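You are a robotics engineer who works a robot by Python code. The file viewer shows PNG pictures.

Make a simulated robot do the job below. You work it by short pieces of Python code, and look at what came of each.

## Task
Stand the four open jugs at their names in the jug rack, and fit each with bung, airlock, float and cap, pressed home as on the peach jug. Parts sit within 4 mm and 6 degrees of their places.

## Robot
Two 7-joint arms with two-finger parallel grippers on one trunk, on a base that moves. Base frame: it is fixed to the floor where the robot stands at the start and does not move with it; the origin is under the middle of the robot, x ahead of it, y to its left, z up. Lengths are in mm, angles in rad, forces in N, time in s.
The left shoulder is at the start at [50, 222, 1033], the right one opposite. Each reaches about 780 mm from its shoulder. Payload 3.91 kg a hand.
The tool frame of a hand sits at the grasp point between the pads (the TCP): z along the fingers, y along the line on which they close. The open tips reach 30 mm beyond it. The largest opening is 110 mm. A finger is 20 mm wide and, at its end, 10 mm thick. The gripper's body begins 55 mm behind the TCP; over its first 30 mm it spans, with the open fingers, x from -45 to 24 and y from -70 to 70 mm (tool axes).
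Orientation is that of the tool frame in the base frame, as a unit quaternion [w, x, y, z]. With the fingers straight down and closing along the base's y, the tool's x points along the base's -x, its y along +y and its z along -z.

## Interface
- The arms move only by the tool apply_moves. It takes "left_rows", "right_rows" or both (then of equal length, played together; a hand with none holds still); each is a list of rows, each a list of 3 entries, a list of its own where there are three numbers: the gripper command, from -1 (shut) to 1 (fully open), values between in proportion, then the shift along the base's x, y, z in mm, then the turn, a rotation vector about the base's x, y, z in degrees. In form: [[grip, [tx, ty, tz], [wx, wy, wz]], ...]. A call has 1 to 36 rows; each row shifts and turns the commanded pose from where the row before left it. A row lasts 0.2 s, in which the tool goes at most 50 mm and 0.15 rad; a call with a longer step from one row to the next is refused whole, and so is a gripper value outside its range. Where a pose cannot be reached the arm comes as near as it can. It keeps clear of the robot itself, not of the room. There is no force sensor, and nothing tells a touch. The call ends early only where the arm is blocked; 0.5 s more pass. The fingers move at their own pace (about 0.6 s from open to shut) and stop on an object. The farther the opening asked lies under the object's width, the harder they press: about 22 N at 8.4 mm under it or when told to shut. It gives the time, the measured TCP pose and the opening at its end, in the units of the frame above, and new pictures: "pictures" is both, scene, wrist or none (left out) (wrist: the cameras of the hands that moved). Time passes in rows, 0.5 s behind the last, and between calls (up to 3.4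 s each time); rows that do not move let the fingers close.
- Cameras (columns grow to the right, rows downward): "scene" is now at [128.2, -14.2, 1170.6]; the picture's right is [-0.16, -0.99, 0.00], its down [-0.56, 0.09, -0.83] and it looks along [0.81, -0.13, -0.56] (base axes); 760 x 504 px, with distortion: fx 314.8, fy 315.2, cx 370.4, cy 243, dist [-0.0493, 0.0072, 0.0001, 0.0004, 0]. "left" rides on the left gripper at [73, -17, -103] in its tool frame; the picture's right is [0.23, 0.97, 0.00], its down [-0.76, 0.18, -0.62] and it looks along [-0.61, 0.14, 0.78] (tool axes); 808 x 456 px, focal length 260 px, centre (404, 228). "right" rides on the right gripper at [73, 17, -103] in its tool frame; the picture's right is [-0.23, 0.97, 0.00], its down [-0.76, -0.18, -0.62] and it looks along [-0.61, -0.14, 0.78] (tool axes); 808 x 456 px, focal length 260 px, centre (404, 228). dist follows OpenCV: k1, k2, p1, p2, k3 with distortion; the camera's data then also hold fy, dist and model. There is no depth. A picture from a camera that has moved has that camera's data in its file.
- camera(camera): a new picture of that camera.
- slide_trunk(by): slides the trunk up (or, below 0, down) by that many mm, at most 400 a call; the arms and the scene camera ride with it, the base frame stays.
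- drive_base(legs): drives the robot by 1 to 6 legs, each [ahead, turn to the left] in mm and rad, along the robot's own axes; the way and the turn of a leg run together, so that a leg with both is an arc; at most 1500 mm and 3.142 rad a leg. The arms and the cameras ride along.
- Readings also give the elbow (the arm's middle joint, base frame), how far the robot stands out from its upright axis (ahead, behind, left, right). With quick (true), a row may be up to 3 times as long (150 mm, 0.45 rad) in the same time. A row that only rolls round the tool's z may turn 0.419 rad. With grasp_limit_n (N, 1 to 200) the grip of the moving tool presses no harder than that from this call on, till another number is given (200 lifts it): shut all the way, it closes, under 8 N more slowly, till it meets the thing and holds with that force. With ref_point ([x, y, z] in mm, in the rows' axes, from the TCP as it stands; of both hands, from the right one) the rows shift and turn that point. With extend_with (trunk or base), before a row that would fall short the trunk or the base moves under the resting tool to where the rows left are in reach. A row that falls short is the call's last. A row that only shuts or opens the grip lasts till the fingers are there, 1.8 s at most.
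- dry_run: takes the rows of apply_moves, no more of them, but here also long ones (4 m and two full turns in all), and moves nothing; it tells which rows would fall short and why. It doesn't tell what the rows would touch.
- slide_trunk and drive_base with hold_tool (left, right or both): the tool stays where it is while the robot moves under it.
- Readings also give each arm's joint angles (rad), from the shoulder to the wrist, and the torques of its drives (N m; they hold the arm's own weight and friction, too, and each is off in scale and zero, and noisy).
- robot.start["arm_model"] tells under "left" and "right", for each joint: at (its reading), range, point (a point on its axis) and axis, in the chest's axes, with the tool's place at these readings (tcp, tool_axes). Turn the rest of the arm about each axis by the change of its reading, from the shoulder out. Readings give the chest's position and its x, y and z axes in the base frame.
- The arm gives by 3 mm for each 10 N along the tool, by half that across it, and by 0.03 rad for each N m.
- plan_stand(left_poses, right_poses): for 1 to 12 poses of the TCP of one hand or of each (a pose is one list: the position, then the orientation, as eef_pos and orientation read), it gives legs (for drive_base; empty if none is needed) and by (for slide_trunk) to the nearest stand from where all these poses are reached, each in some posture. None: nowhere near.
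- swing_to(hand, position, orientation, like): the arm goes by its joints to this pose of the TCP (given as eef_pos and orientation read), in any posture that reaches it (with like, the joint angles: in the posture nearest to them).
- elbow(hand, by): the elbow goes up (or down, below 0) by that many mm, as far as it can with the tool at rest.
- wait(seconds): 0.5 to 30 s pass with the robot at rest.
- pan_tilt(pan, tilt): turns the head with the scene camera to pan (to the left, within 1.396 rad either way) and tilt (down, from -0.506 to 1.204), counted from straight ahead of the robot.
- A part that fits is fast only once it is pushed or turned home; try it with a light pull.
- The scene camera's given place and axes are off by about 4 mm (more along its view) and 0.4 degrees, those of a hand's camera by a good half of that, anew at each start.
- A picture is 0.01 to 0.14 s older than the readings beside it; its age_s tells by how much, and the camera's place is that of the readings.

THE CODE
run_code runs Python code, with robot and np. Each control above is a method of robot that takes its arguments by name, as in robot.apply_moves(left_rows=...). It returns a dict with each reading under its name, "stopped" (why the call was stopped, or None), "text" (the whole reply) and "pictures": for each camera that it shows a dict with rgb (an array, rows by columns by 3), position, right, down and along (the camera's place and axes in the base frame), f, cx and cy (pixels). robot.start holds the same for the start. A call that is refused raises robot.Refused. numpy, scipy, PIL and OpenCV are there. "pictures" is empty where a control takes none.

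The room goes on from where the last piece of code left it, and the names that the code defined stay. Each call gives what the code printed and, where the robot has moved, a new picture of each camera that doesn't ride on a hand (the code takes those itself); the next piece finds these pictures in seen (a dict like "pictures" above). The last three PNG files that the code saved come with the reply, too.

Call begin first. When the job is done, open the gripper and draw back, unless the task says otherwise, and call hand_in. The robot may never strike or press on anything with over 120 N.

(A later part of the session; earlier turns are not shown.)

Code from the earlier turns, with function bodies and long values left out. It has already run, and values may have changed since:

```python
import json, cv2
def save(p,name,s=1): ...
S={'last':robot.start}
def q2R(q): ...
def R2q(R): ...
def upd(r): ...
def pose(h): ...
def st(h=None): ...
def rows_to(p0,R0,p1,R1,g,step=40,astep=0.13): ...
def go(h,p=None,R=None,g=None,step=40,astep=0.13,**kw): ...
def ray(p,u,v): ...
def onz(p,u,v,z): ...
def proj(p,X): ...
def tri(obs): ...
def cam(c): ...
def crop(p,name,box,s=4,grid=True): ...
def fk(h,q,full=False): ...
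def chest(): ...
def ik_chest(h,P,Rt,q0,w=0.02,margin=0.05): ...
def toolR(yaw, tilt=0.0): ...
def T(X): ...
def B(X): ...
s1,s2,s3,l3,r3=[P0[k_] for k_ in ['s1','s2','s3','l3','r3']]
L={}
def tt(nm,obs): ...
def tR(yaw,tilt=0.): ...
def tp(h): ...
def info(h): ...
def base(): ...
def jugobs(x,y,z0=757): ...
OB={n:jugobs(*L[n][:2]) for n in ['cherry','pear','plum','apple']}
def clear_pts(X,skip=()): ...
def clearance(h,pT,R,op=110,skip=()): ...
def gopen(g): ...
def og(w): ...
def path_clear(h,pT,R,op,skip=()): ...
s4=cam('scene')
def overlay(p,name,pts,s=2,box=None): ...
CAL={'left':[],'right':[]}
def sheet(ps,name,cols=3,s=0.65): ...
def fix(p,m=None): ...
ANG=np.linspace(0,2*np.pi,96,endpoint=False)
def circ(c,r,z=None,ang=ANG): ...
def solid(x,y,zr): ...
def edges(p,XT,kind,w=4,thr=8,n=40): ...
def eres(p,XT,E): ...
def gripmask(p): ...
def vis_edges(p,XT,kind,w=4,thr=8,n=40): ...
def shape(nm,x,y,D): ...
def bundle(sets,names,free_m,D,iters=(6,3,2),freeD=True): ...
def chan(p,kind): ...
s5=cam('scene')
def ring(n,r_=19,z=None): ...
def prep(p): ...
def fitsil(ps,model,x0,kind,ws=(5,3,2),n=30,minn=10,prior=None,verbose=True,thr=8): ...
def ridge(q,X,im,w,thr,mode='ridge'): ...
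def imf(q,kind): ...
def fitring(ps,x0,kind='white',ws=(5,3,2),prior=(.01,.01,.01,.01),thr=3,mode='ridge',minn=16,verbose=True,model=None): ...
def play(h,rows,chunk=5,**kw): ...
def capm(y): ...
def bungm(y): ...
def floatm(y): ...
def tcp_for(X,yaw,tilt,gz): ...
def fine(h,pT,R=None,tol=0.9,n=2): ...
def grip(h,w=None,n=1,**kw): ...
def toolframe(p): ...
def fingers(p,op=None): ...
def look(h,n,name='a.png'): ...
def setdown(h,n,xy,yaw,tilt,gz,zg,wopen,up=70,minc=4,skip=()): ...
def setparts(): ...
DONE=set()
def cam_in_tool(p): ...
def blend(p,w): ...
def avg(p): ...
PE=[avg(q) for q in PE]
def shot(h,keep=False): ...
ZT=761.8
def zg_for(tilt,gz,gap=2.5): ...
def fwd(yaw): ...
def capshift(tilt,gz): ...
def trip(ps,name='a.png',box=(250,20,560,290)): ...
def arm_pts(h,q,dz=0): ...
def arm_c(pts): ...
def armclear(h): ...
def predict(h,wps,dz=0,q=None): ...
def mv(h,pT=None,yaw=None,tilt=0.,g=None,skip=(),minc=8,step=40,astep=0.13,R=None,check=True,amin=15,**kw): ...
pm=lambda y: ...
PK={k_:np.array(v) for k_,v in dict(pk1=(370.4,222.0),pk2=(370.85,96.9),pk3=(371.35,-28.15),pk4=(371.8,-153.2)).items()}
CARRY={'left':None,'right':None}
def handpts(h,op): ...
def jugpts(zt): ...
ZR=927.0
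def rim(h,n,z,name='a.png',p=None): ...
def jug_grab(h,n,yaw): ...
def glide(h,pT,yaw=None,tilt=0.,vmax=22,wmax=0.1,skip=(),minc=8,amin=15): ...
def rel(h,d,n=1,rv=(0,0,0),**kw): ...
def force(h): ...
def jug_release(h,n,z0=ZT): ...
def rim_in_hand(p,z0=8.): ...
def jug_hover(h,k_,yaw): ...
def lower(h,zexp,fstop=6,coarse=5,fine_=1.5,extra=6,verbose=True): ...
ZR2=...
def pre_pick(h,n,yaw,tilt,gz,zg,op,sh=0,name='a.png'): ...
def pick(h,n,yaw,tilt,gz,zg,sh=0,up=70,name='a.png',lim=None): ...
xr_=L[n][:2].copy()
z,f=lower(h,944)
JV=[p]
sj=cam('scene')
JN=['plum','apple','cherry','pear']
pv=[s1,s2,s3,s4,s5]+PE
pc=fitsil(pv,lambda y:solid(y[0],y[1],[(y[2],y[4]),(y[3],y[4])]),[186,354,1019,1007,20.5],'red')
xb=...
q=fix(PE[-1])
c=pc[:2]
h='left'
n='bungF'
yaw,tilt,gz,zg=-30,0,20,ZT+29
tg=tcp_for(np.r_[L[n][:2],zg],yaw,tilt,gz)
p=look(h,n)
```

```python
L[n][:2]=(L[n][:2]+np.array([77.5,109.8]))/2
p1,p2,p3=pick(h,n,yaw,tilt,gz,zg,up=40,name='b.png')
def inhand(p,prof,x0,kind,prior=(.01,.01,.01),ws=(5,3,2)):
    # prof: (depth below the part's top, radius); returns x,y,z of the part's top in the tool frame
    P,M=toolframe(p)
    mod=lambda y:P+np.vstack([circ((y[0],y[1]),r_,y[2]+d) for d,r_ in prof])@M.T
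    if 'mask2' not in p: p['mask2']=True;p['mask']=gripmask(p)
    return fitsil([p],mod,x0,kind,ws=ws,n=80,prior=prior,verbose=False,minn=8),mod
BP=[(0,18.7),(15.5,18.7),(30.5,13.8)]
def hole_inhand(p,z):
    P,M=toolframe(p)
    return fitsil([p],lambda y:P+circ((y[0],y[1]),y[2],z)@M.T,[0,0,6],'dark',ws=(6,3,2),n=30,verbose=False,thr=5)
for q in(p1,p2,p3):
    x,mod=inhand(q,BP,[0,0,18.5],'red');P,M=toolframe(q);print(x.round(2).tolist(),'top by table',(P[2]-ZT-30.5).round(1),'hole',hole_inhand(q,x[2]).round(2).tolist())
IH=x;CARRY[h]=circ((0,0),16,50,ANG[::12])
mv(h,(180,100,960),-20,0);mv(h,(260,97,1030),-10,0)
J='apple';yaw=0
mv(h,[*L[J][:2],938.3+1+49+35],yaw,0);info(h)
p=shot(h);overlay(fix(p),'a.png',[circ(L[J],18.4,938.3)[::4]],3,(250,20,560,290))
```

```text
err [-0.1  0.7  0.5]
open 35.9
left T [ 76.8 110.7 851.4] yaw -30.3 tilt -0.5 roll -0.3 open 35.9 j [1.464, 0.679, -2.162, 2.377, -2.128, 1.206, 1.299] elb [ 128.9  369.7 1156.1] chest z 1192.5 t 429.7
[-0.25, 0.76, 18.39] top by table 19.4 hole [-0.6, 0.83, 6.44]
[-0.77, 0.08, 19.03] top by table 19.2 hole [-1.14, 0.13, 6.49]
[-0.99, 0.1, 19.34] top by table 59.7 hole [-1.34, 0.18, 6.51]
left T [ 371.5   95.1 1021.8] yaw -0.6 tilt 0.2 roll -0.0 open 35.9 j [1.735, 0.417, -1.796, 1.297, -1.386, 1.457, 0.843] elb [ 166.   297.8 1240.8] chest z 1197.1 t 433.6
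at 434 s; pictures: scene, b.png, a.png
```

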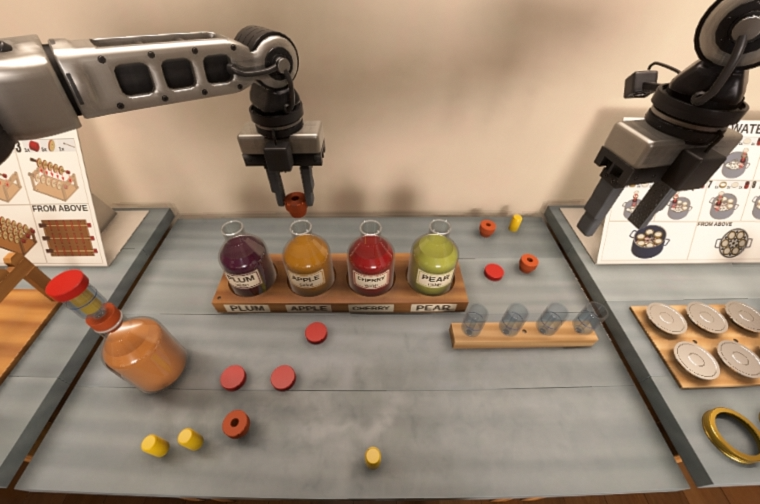

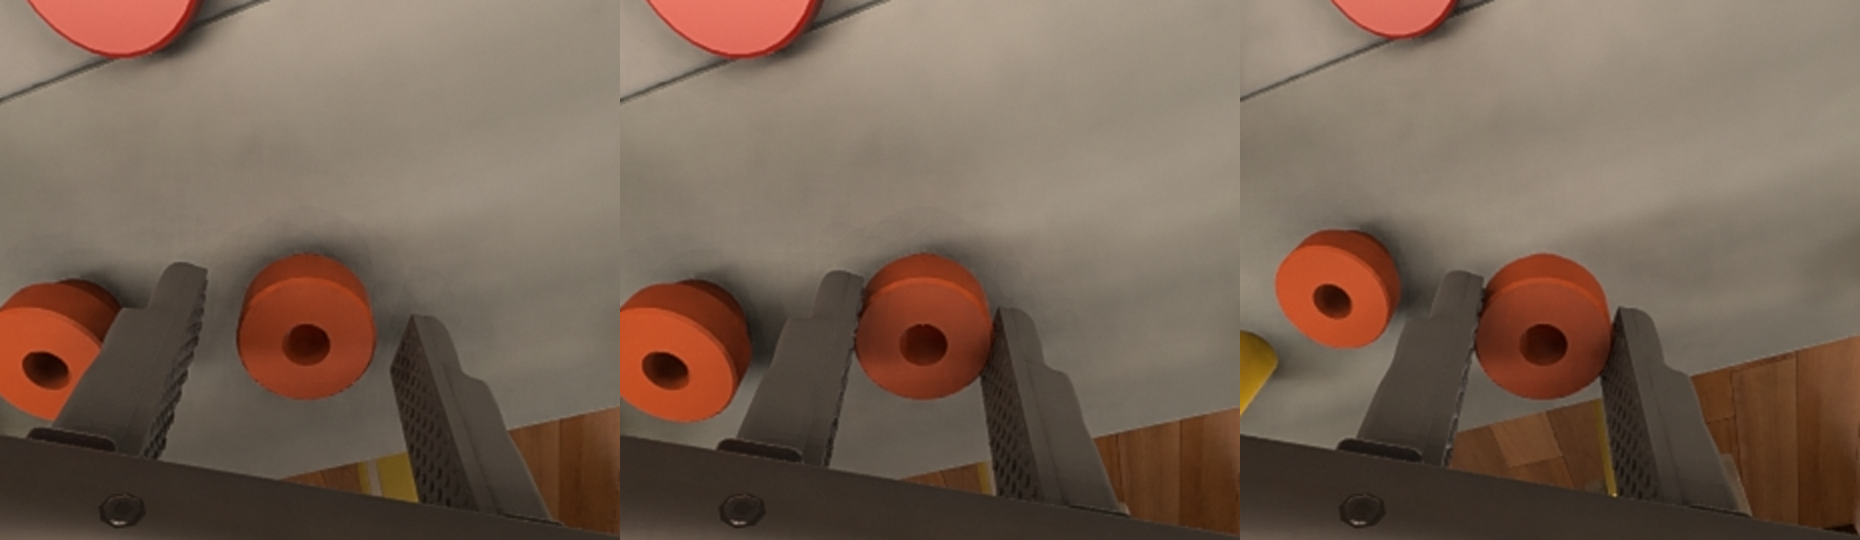

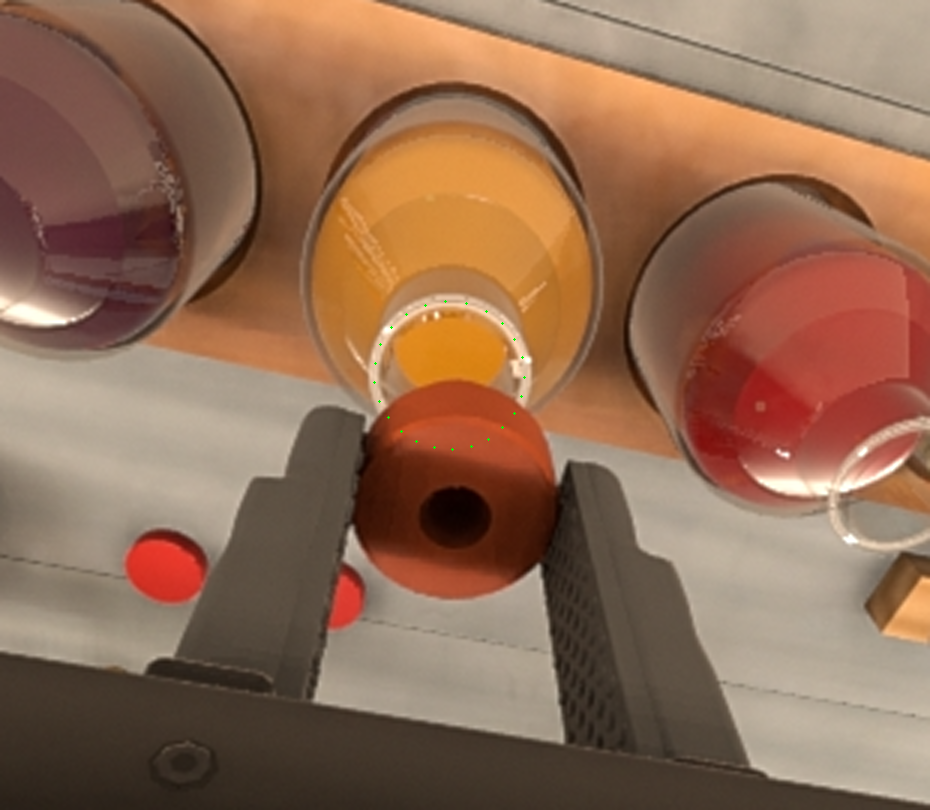

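```python
ZRIM=938.3
def maskpart(p,X,d=5):
    m=gripmask(p).astype(np.uint8);m2=np.zeros_like(m)
    cv2.fillConvexPoly(m2,cv2.convexHull(proj(fix(p),B(X)).round().astype(np.int32)),1)
    q=dict(p);q['mask']=(m|cv2.dilate(m2,np.ones((d,d),np.uint8)))>0;return q
def part_pts(p,prof,x):
    P,M=toolframe(p);return P+np.vstack([circ((x[0],x[1]),r_,x[2]+d) for d,r_ in prof])@M.T
def part_end(p,x,d):
    P,M=toolframe(p);return P+M@np.array([x[0],x[1],x[2]+d])
def bung_err(h,J,name=None):
    p=shot(h);q=maskpart(p,part_pts(p,BP,IH))
    t=fitring([q],[*L[J][:2],ZRIM,18.35],ws=(4,3,2),prior=(.01,.01,30,30),verbose=False,minn=8)
    b=part_end(p,IH,30.5);e=t[:2]-b[:2];print('rim',t[:2],'plug',b,'e',e.round(2).tolist())
    if name: overlay(fix(p),name,[circ(t,18.35)[::4],part_pts(p,BP,IH)[::6]],4,(310,70,500,240))
    return e,b[2]
e,zb=bung_err(h,J);rel(h,[*e,ZRIM+1.5+18-zb],3)
e,zb=bung_err(h,J);rel(h,[*e,ZRIM+1.5+5-zb],3)
e,zb=bung_err(h,J,'a.png')
def sidelook(c,z,name,rings=(),s=8,half=45):
    sc=cam('scene');u,v=proj(fix(sc),B([c[0],c[1],z]))[0];overlay(fix(sc),name,list(rings),s,(u-half,v-half,u+half,v+half));return sc
sc=sidelook(L[J],950,'b.png')
```

```text
rim [371.2  97. ] plug [371.1  95.3 971.8] e [0.08, 1.74]
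rim [371.9  97.8] plug [372.2  98.  957.7] e [-0.31, -0.22]
rim [371.5  97.4] plug [371.   97.5 945.6] e [0.53, -0.13]
at 435 s; pictures: scene, a.png, b.png
```

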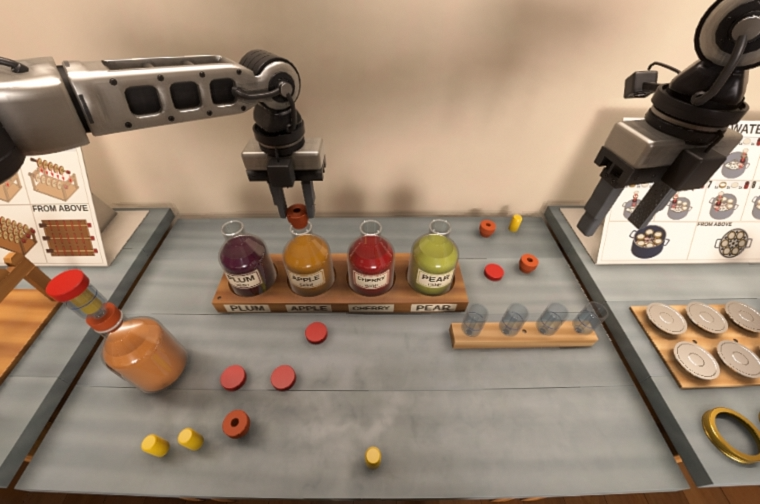

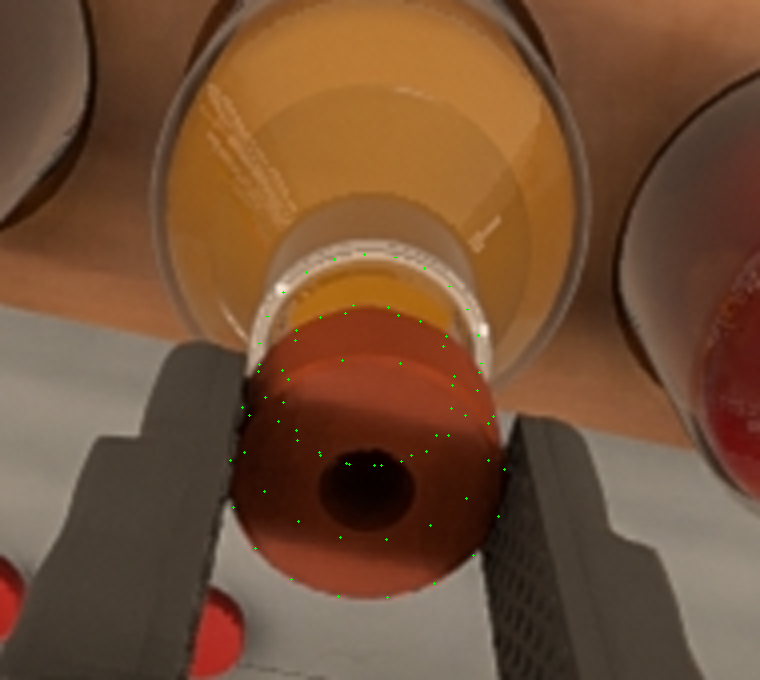

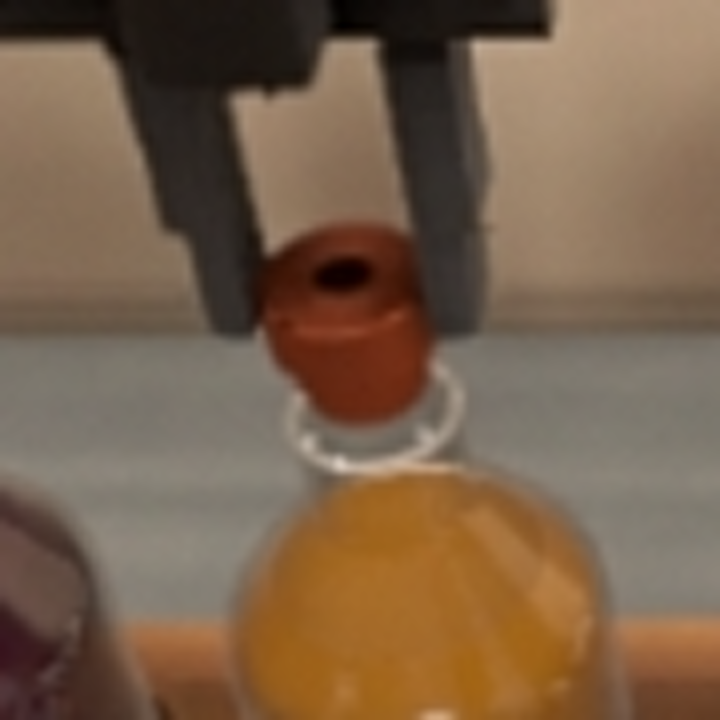

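```python
def push(h,zexp,fmax=22,step=1.5,extra=10,free=0,verbose=True):
    z0=tp(h)[2];c_=0;f0=force(h);log=[]
    if free>0: c_-=free;x=rel(h,[0,0,-free],max(2,int(free/3)));f=force(h)-f0;log.append((z0+c_,x[2],f))
    while free<=0 or f[2]>-fmax:
        c_-=step;x=rel(h,[0,0,-step]);f=force(h)-f0;log.append((z0+c_,x[2],f))
        if f[2]<-fmax or z0+c_<zexp-extra: break
    if verbose:
        for a,b,c in log: print('  cmd %.1f  z %.1f  F'%(a-zexp,b-zexp),c.round(0))
    return x[2]-zexp,f,f0
rel(h,[e[0]*.6,e[1]*.6,0])
zexp=957.1+IH[2]
d,f,f0=push(h,zexp,free=4)
p=shot(h);x,_=inhand(p,BP,IH,'red');print('in hand',x,'was',IH,'top',part_end(p,x,0))
trip([p],'a.png');sc=sidelook(L[J],950,'b.png')
```

```text
cmd 15.8  z 15.2  F [ 1. -1. -2.]
  cmd 14.3  z 12.7  F [ 1. -1. -2.]
  cmd 12.8  z 12.8  F [ 1. -1. -2.]
  cmd 11.3  z 11.3  F [ 1. -1. -2.]
  cmd 9.8  z 9.7  F [ 1. -1. -2.]
  cmd 8.3  z 8.3  F [ 0. -1. -1.]
  cmd 6.8  z 6.2  F [ 1. -2. -2.]
  cmd 5.3  z 4.4  F [ 1. -1. -2.]
  cmd 3.8  z 3.4  F [ 1. -1. -2.]
  cmd 2.3  z 0.9  F [ 1. -1. -2.]
  cmd 0.8  z 0.8  F [ 2. -1. -2.]
  cmd -0.7  z -0.1  F [ 2. -3. -3.]
  cmd -2.2  z -0.2  F [ 1. -1. -3.]
  cmd -3.7  z -0.1  F [ 2. -4. -8.]
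  cmd -5.2  z -0.1  F [ -1.  -3. -10.]
  cmd -6.7  z -0.1  F [  2.  -4. -13.]
  cmd -8.2  z -0.2  F [  2.  -3. -16.]
  cmd -9.7  z -0.2  F [  4.  -4. -20.]
  cmd -11.2  z -0.2  F [  5.  -4. -22.]
in hand [-1.3  0.1 19.9] was [-1.   0.1 19.3] top [371.1  96.9 955.6]
at 445 s; pictures: scene, a.png, b.png
```

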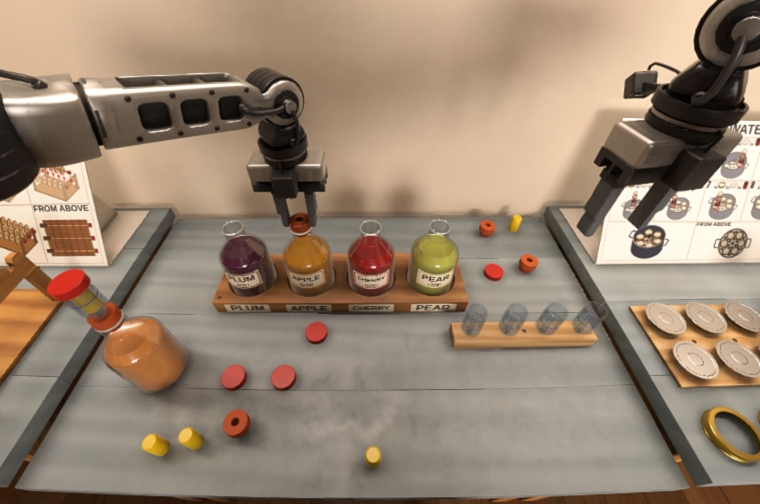

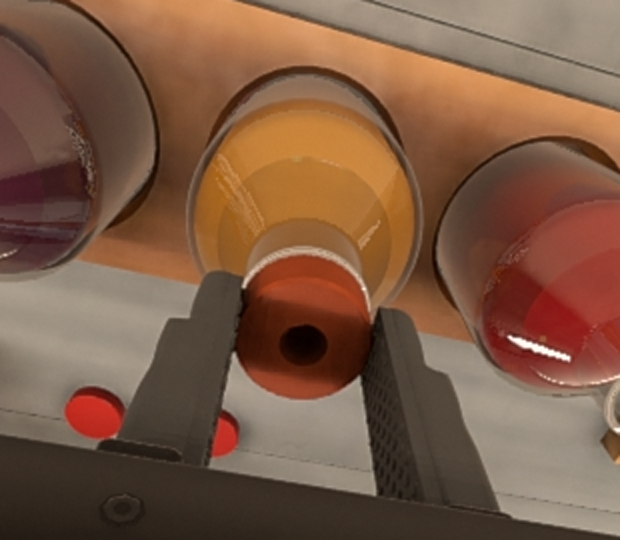

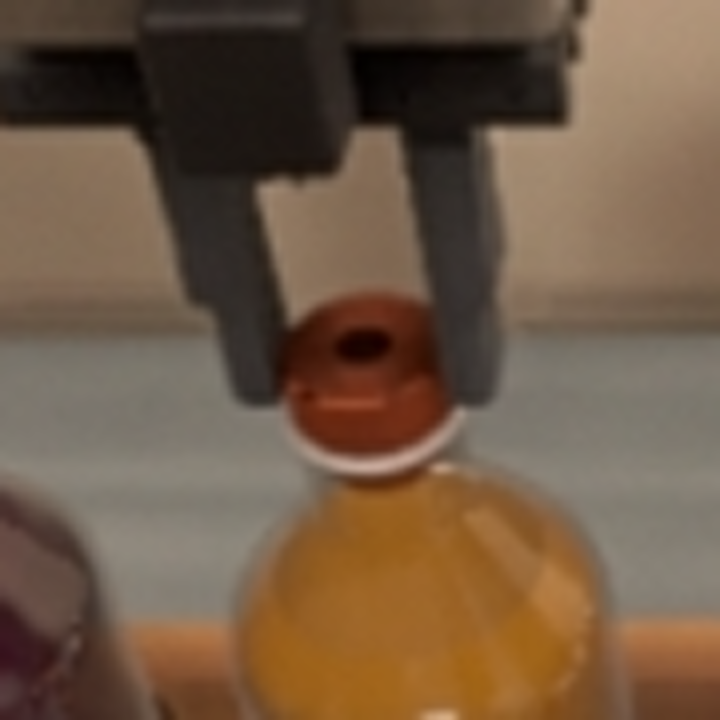

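```python
cmd=-11.2
for dz in(8,3,1.5,1.5,1.5):
    cmd+=dz;x=rel(h,[0,0,dz],2);print('cmd %.1f z %.1f'%(cmd,x[2]-zexp),(force(h)-f0).round(1))
pp=shot(h);trip([p,pp],'a.png',(330,100,480,230));sc=sidelook(L[J],950,'b.png')
```

```text
cmd -3.2 z -0.2 [-0.2 -0.7 -2.9]
cmd -0.2 z -0.2 [-0.6 -0.5  2.1]
cmd 1.3 z -0.1 [-0.3 -2.4  4.5]
cmd 2.8 z -0.1 [ 0.4 -1.3  5.6]
cmd 4.3 z 0.1 [ 0.6 -0.6 10.8]
at 448 s; pictures: scene, a.png, b.png
```

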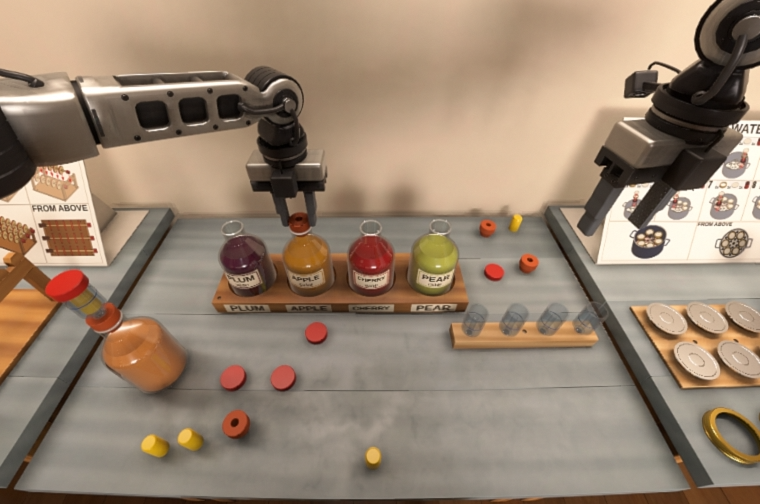

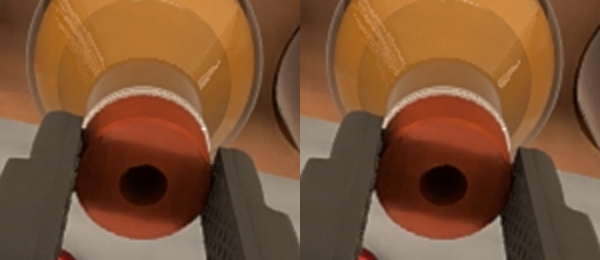

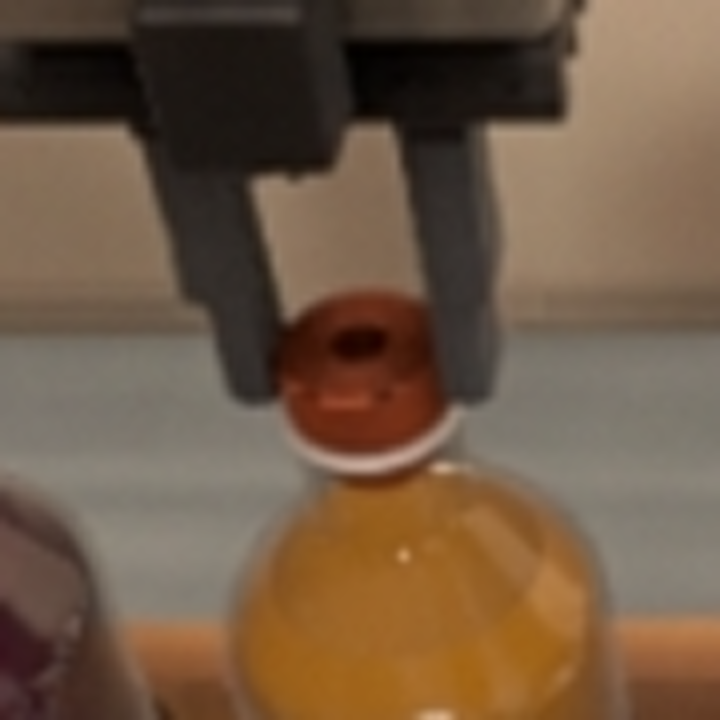

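```python
rel(h,[0,0,-12.3],4);print((force(h)-f0).round(1));rel(h,[0,0,7.5],3);print((force(h)-f0).round(1))
def let_go(h,w,up=45):
    grip(h,w);CARRY[h]=None;rel(h,[0,0,up],4)
let_go(h,54);DONE.add(n)
def stack(J,top,r_=21):
    x,y=L[J][:2];OB[J]=jugobs(x,y,ZT+5.5)+[(x,y,r_,top)]
def bung_top(ps,J,verbose=True):
    return fitsil(ps,lambda y:solid(y[0],y[1],[(y[2],18.7),(y[2]-15.5,18.7)]),[*L[J][:2],957],'red',ws=(3,2,1.5),n=60,verbose=verbose)
stack(J,958);pb=shot(h);trip([pb],'c.png');BT={J:[pb]}
def get_bung(h,n,yaw,via):
    global IH
    tilt,gz,zg=0,20,ZT+29
    for v in via: mv(h,v,yaw,0,g=og(56))
    tg=tcp_for(np.r_[L[n][:2],zg],yaw,tilt,gz);print(clearance(h,tg,tR(yaw,tilt),56,skip=('table',n)))
    mv(h,tg+[0,0,40],yaw,0);p=look(h,n,None)
    p1,p2,p3=pick(h,n,yaw,tilt,gz,zg,up=35,name=None)
    xs=[inhand(q,BP,[0,0,19],'red')[0] for q in(p2,p3)];print('in hand',xs);IH=np.mean(xs,0)
    assert 34<S['last'][h+'_opening']<39 and abs(IH[1])<1.5 and abs(IH[2]-19)<2.5
    CARRY[h]=circ((0,0),16,50,ANG[::12])
def hover_bung(h,J,yaw):
    mv(h,[*L[J][:2],1025],yaw,0);fine(h,[*L[J][:2],1025],tR(yaw,0),tol=2)
    e,zb=bung_err(h,J);rel(h,[*e,ZRIM+1.5+18-zb],3)
    e,zb=bung_err(h,J);rel(h,[*e,ZRIM+1.5+5-zb],3)
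    e,zb=bung_err(h,J,'a.png');sidelook(L[J],950,'b.png');return e
n='bungA';J='plum'
get_bung(h,n,-20,[(250,130,1020),(150,175,930)])
mv(h,(190,180,960),-10,0);mv(h,(260,210,1030),0,0)
e=hover_bung(h,J,0)
```

```text
[  0.8  -2.1 -10.1]
[ 1.2 -2.8 -0.1]
(np.float64(22.890719955289146), 'floatL2')
bungA seen [ 89.3 180.9] shift [-1.  -0.8]
err [ 1.1 -1.6 -1.3]
open 36.5
left T [ 89.1 180.9 846. ] yaw -20.3 tilt 0.3 roll -0.5 open 36.5 j [1.388, 1.025, -2.128, 2.377, -2.197, 1.182, 1.154] elb [  55.3  439.4 1153.7] chest z 1198.2 t 460.8
in hand [array([-0.2,  0. , 18.2]), array([-0.4,  0.1, 18.6])]
rim [370.8 222.3] plug [369.7 220.8 975.9] e [1.06, 1.48]
rim [370.4 222. ] plug [370.6 222.6 958.2] e [-0.19, -0.63]
rim [371.1 222.1] plug [370.6 222.  943.2] e [0.41, 0.06]
at 466 s; pictures: scene, c.png, a.png, b.png
```

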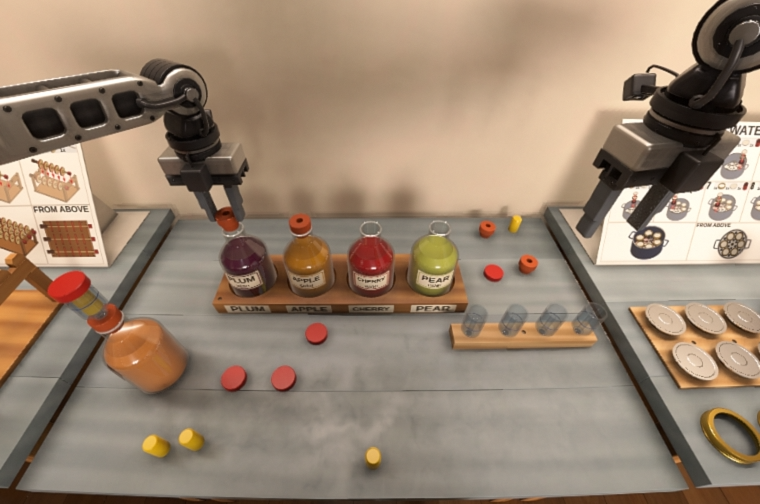

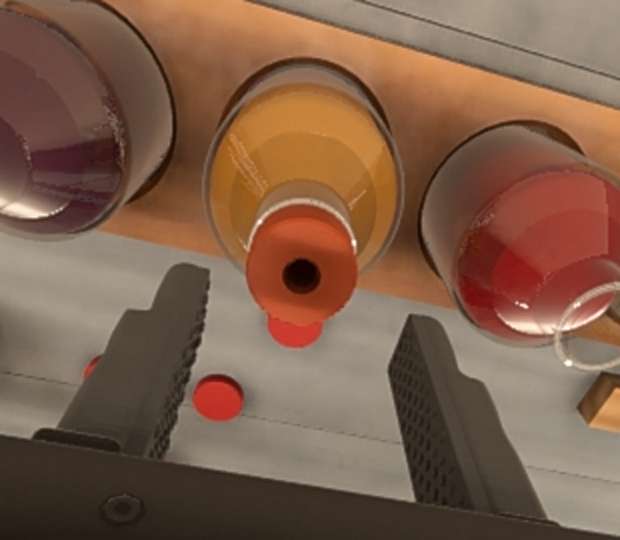

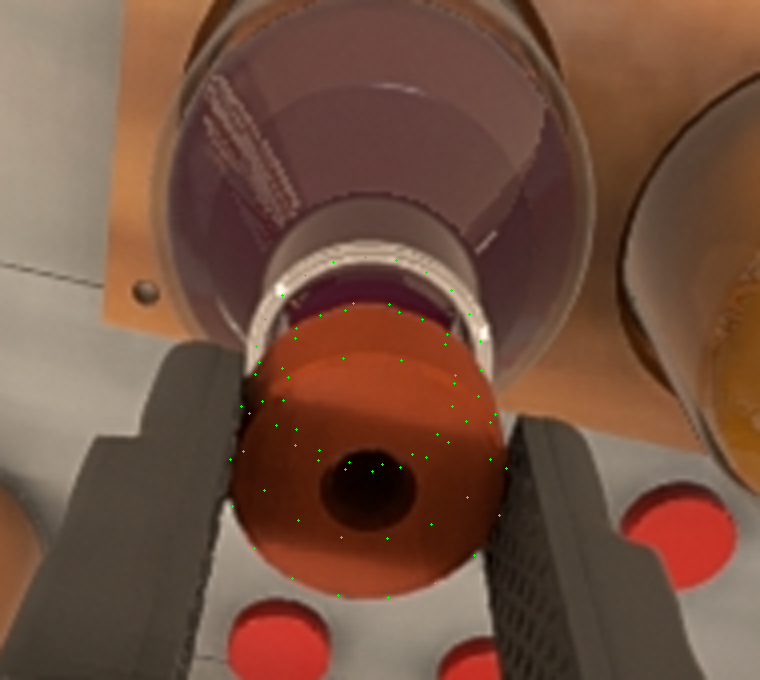

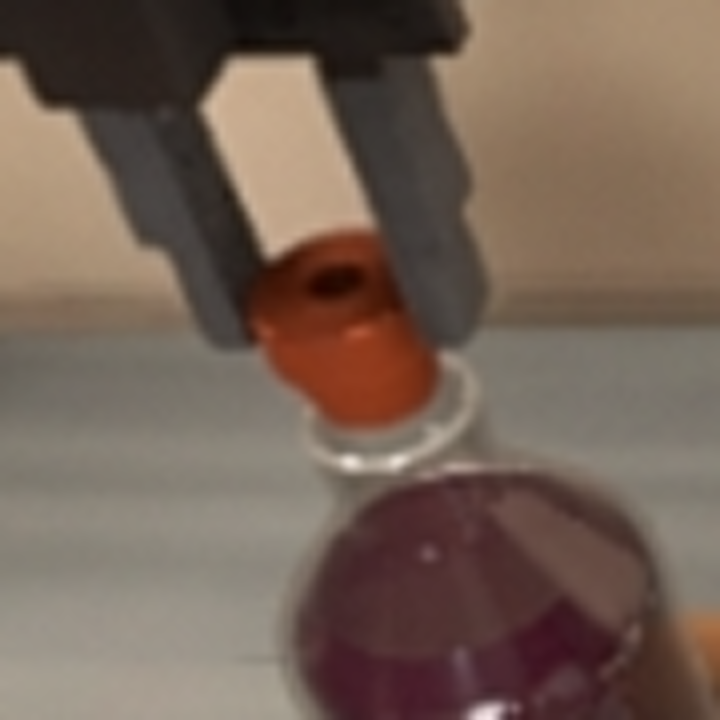

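```python
def seat(h,zexp,free,fmax=21,extra=11,pull=3.5,step=2.0):
    zs=tp(h)[2];f0=force(h);c_=0;log=[]
    def st_(dz,n=1):
        nonlocal c_
        c_+=dz;x=rel(h,[0,0,dz],n);f=force(h)-f0;log.append('%.0f:%.1f/%.0f(%.0f,%.0f)'%(zs+c_-zexp,x[2]-zexp,f[2],f[0],f[1]));return x[2],f
    z,f=st_(-free,max(2,int(free/3)))
    while f[2]>-fmax and zs+c_>zexp-extra:
        z,f=st_(-step)
        if f[2]<-9 and z-zexp>4: print('early resistance',' '.join(log));st_(4,2);return False
    zb=z;cb=c_
    st_(zb-(zs+c_),3);z,f=st_(pull,2)
    fast=f[2]>3.5 and z-zb<2
    st_(cb-c_+1,5);z,f=st_(zb-(zs+c_)-1,3)
    print(' '.join(log));print('depth vs expected %.1f'%(zb-zexp),'fast',fast);return fast and abs(zb-zexp)<3
rel(h,[e[0]*.6,e[1]*.6,0])
ok=seat(h,957.1+IH[2],8)
if ok:
    let_go(h,54);DONE.add(n);stack(J,958);pb=shot(h);trip([pb],'a.png');BT[J]=[pb]
```

```text
8:10.8/-2(2,-1) 6:8.2/-2(2,-1) 4:4.6/-2(1,-0) 2:4.8/-2(1,-1) -0:1.0/-1(1,-0) -2:-1.4/-1(1,-0) -4:-1.4/-3(2,-1) -6:-1.5/-5(1,-0) -8:-1.7/-8(2,-1) -10:-1.7/-14(4,-4) -12:-1.8/-16(4,-2) -2:-0.9/1(-2,0) 2:-0.7/11(0,-0) -11:-1.5/-13(6,-3) -3:-1.4/3(0,-1)
depth vs expected -1.8 fast True
at 477 s; pictures: scene, a.png
```

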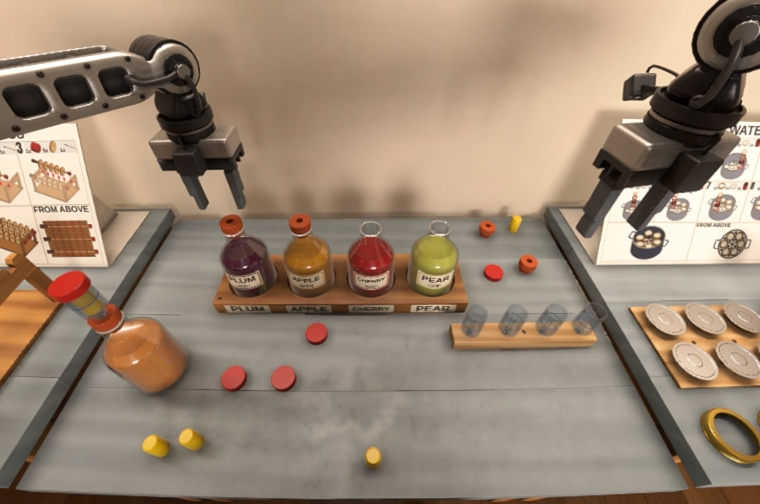

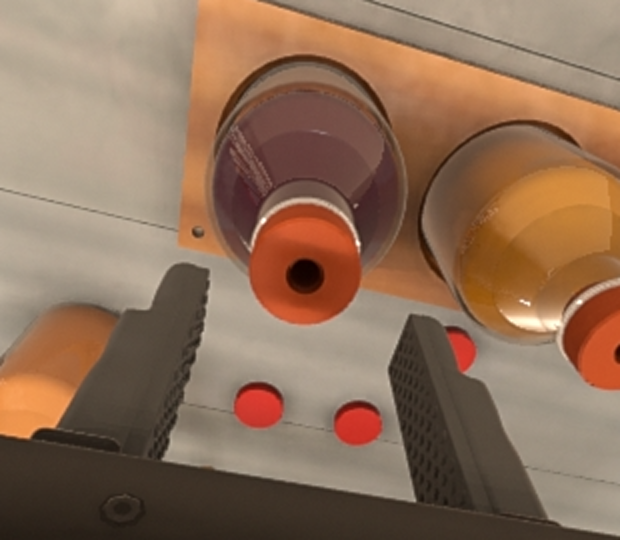

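```python
mv('left',[330,240,1090],0,0);mv('left',[290,270,1150],0,5)
upd(robot.slide_trunk(by=-50))
h='right';n='bungB';J='cherry'
get_bung(h,n,10,[(380,-370,960)])
mv(h,(390,-330,1030),10,0)
e=hover_bung(h,J,10)
```

```text
(np.float64(24.213379633527587), 'capB')
bungB seen [ 417.4 -384.8] shift [1.1 0.7]
err [ 0.3  0.8 -0.5]
open 36.2
right T [ 417.1 -384.3  845.8] yaw 10.1 tilt -0.3 roll 0.0 open 36.2 j [1.499, 0.604, -1.962, 0.778, -1.295, 1.234, -0.038] elb [ 145.8 -402.9 1126.3] chest z 1152.5 t 487.9
in hand [array([ 0.4,  0. , 18.9]), array([-0.3, -0.2, 19.9])]
rim [368.8 -28.9] plug [368.8 -30.6 974.7] e [0.05, 1.69]
rim [368.8 -28.5] plug [369.1 -29.2 960. ] e [-0.35, 0.69]
rim [369.3 -28.8] plug [370.5 -28.1 943.6] e [-1.15, -0.65]
at 495 s; pictures: scene, a.png, b.png
```

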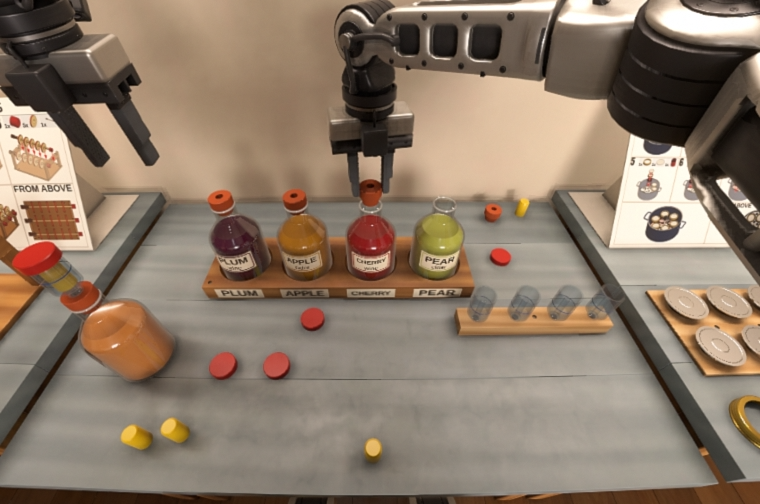

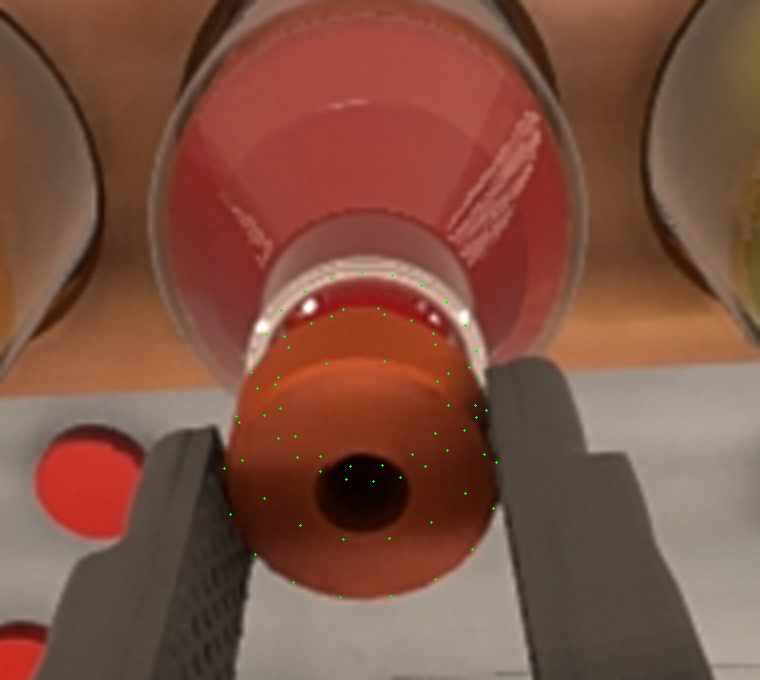

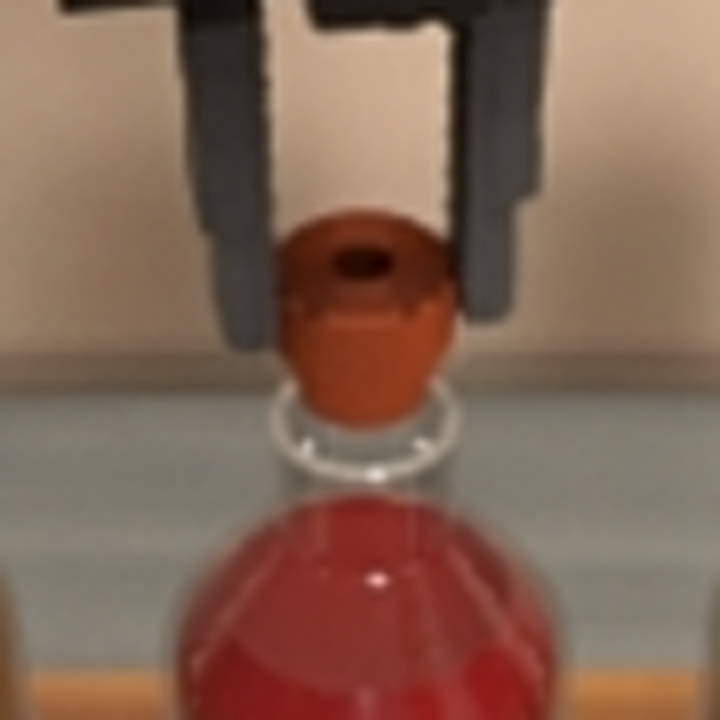

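```python
for i in range(3):
    rel(h,[e[0]*.7,e[1]*.7,0]);e,zb=bung_err(h,J)
    if np.linalg.norm(e)<.7: break
ok=seat(h,957.1+IH[2],8)
assert ok
let_go(h,54);DONE.add(n);stack(J,958);pb=shot(h);trip([pb],'b.png');BT[J]=[pb]
mv(h,(370,-100,1050),10,0);mv(h,(380,-310,1040),0,20)
upd(robot.slide_trunk(by=-45));info('left')
n='bungC';yaw,tilt,gz,zg=-3,35,20,785
p=pre_pick(h,n,yaw,tilt,gz,zg,58)
```

```text
rim [368.8 -28.8] plug [370.  -28.1 943.4] e [-1.24, -0.72]
rim [368.8 -28. ] plug [368.3 -28.8 943. ] e [0.53, 0.81]
rim [369.  -28.5] plug [368.4 -28.5 943.2] e [0.6, 0.04]
9:9.0/0(-1,-1) 7:6.7/1(-0,-1) 5:5.7/-0(-1,-2) 3:3.6/-0(0,-0) 1:2.2/0(-0,-1) -1:-1.0/0(-1,-2) -3:-2.3/-2(-2,-2) -5:-2.3/-4(-2,-1) -7:-2.3/-8(-3,-1) -9:-2.4/-12(-2,-0) -11:-2.4/-15(-1,0) -2:-2.4/1(-4,-3) 1:-2.4/7(-1,-1) -10:-2.5/-11(-2,-0) -3:-2.5/3(-4,-2)
depth vs expected -2.4 fast True
left T [ 288.2  269.  1056.2] yaw -0.2 tilt 5.1 roll -0.1 open 54.2 j [2.009, 1.019, -1.686, 1.719, -1.365, 1.724, 0.7] elb [  48.8  437.9 1176.2] chest z 1106.1 t 511.4
[ 521.6 -320.5  801.4] (np.float64(24.94747862380471), 'floatB') ((89, 'pear'), np.float64(0.0), [1.47, 0.52, -2.0, 0.88, -1.7, 0.6, 0.63], [156.0, -380.0, 1071.0])
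right T [ 521.7 -319.4  842. ] yaw -2.6 tilt 35.3 roll 0.0 open 58.2 j [1.539, 0.562, -1.958, 0.958, -1.724, 0.686, 0.632] elb [ 151.1 -391.1 1088.7] chest z 1106.1 t 513.5
bungC seen [ 531.7 -320. ] shift [-1.4  1.1]
at 513 s; pictures: scene, b.png, a.png
```

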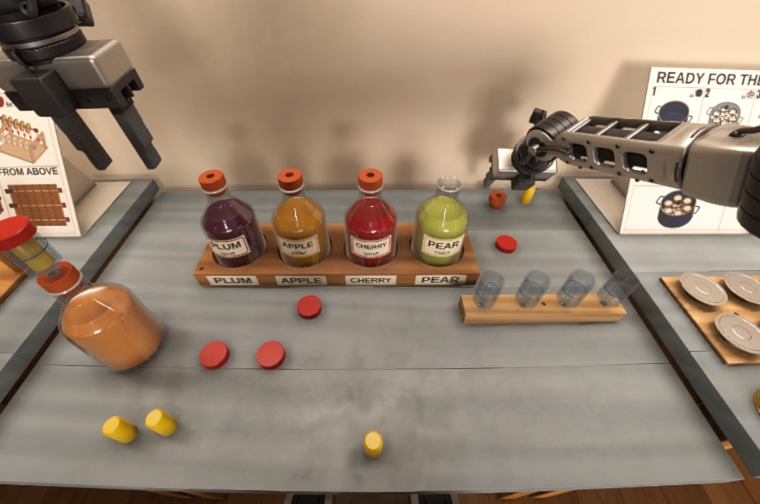

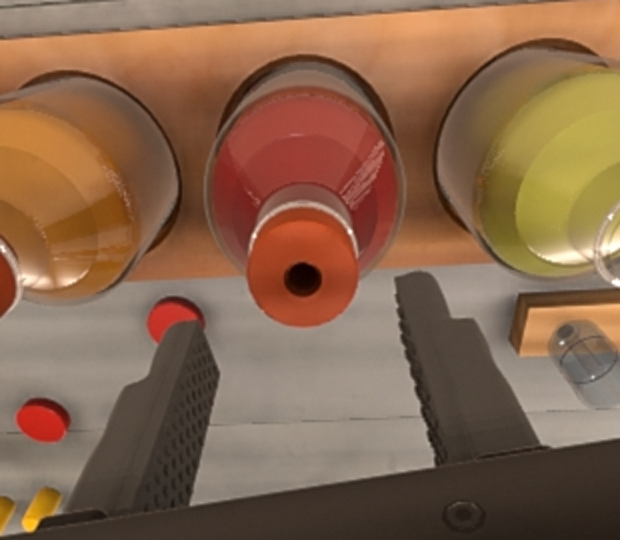

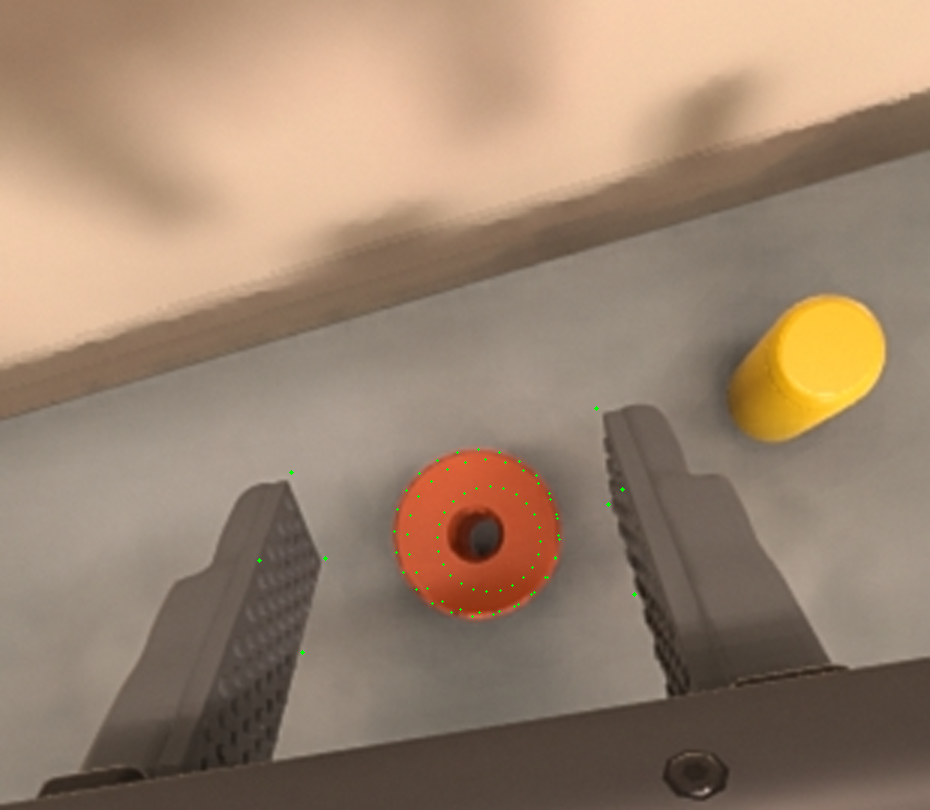

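```python
L['floatB'][:2]=fitsil([p],floatm,L['floatB'][:2],'yel')
ps_=pick(h,n,yaw,tilt,gz,zg,up=70,name=None)
assert 34<S['last']['right_opening']<40
setdown(h,n,[414,-383],0,tilt,gz,zg+.3,54,minc=3)
p=look(h,n,None);setparts()
J='pear'
get_bung(h,n,10,[(400,-380,900)])
mv(h,(390,-330,1030),10,0)
e=hover_bung(h,J,10);info(h)
```

```text
[550.03, -398.1] views 1 n 28 med 0.29
err [ 0.6 -1.5 -0.7]
open 36.8
right T [ 520.1 -318.2  872.4] yaw -3.4 tilt 34.8 roll -0.0 open 36.8 j [1.641, 0.585, -2.004, 1.025, -1.681, 0.744, 0.654] elb [ 150.6 -398.  1109.1] chest z 1099.6 t 518.5
err [ 1.3 -1.3 -0.3]
bungC seen [ 415.6 -384.2] shift [ 1.6 -1.2]
(np.float64(22.83730873053039), 'capB')
bungC seen [ 415.8 -384.1] shift [0.1 0.1]
err [ 0.1 -2.3  0.8]
open 35.6
right T [ 414.8 -382.6  845.1] yaw 9.8 tilt 0.0 roll 0.3 open 35.6 j [1.623, 0.656, -1.997, 0.897, -1.29, 1.293, 0.023] elb [ 138.3 -417.4 1108.4] chest z 1104.7 t 530.8
in hand [array([-0.4, -0.1, 19.7]), array([-1.2, -0.3, 20.7])]
rim [ 371.1 -152.7] plug [ 370.9 -153.6  972.9] e [0.21, 0.91]
rim [ 370.3 -152.7] plug [ 370.6 -152.5  957.5] e [-0.38, -0.28]
rim [ 370.5 -152.5] plug [ 370.3 -152.   944.5] e [0.18, -0.47]
right T [ 372.  -152.5  995.2] yaw 10.2 tilt -0.0 roll -0.1 open 35.6 j [1.96, 0.382, -1.95, 1.258, -1.157, 1.477, 0.609] elb [ 153.8 -345.2 1203.6] chest z 1103.9 t 535.7
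at 536 s; pictures: scene, a.png, b.png
```

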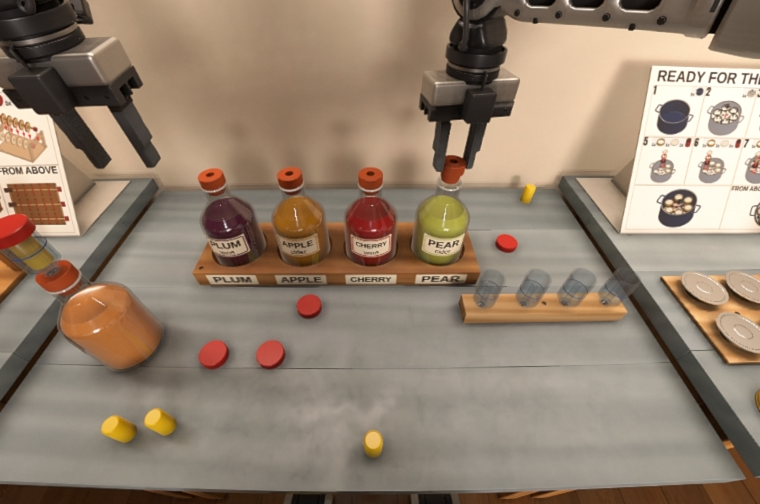

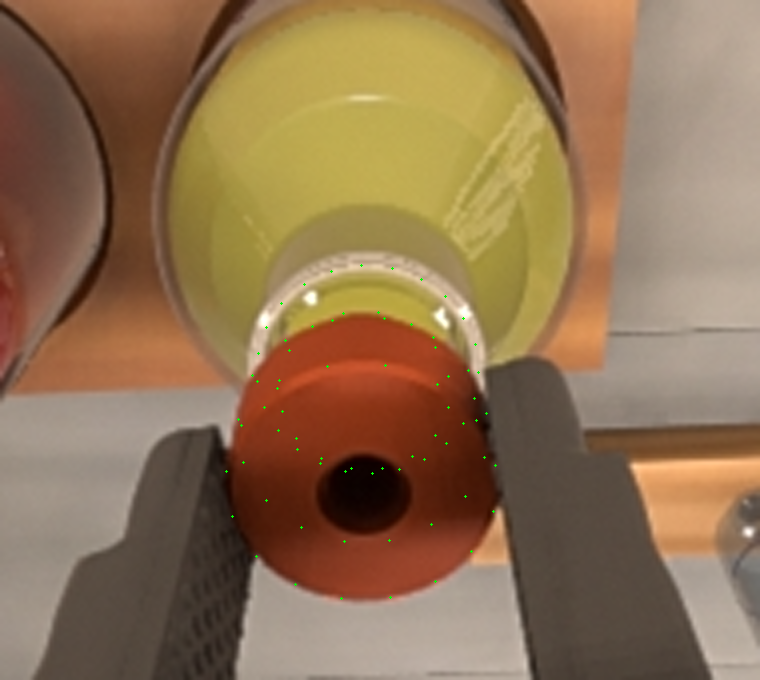

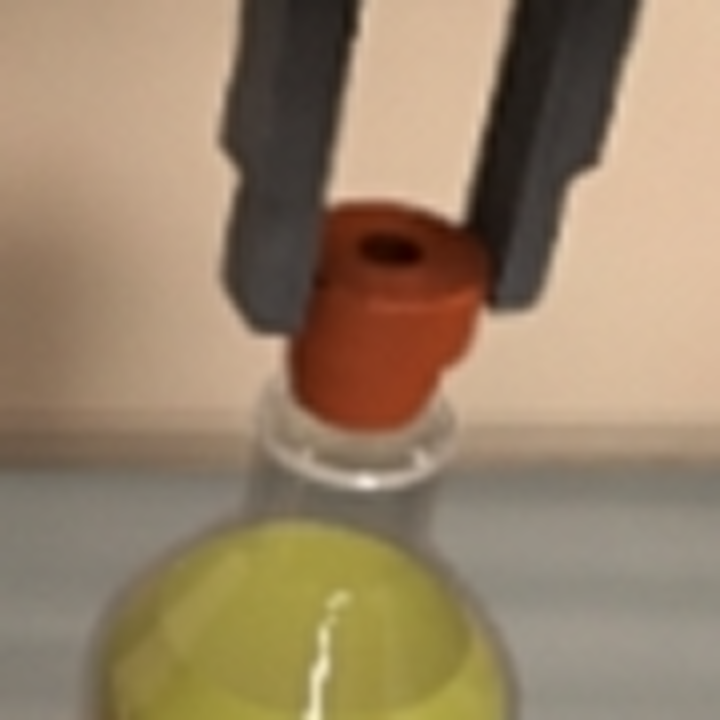

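```python
ok=seat(h,956.3+IH[2],8)
assert ok
let_go(h,54);DONE.add(n);stack(J,958);pb=shot(h);trip([pb],'b.png');BT[J]=[pb]
mv(h,(370,-200,1050),10,0);mv(h,(400,-350,1020),0,25)
n='floatB';yaw,tilt,gz,zg=-8,42,20,ZT+23
p=pre_pick(h,n,yaw,tilt,gz,zg,46)
```

```text
11:11.1/0(2,0) 9:9.4/-0(1,1) 7:7.0/1(1,-0) 5:4.8/1(1,-0) 3:3.4/1(1,-0) 1:0.4/0(1,-0) -1:0.2/0(1,-0) -3:-1.2/-1(2,1) -5:-1.2/-5(3,0) -7:-1.3/-8(2,0) -9:-1.3/-11(2,1) -11:-1.3/-14(1,2) -1:-1.3/1(1,-0) 2:-1.2/9(1,-1) -10:-1.3/-12(4,2) -2:-1.3/-1(2,0)
depth vs expected -1.3 fast True
[ 536.8 -396.2  799.7] (np.float64(37.39110577297913), 'wall') ((88, 'locks'), np.float64(0.0), [1.44, 0.56, -2.05, 0.74, -1.65, 0.44, 0.59], [148.0, -393.0, 1059.0])
right T [ 536.8 -396.8  838.3] yaw -7.9 tilt 42.3 roll 0.3 open 46.0 j [1.524, 0.621, -2.028, 0.855, -1.721, 0.52, 0.641] elb [ 143.5 -405.5 1081.4] chest z 1102.3 t 552.4
floatB seen [ 550.3 -398.6] shift [ 0.3 -0.5]
at 552 s; pictures: scene, b.png, a.png
```

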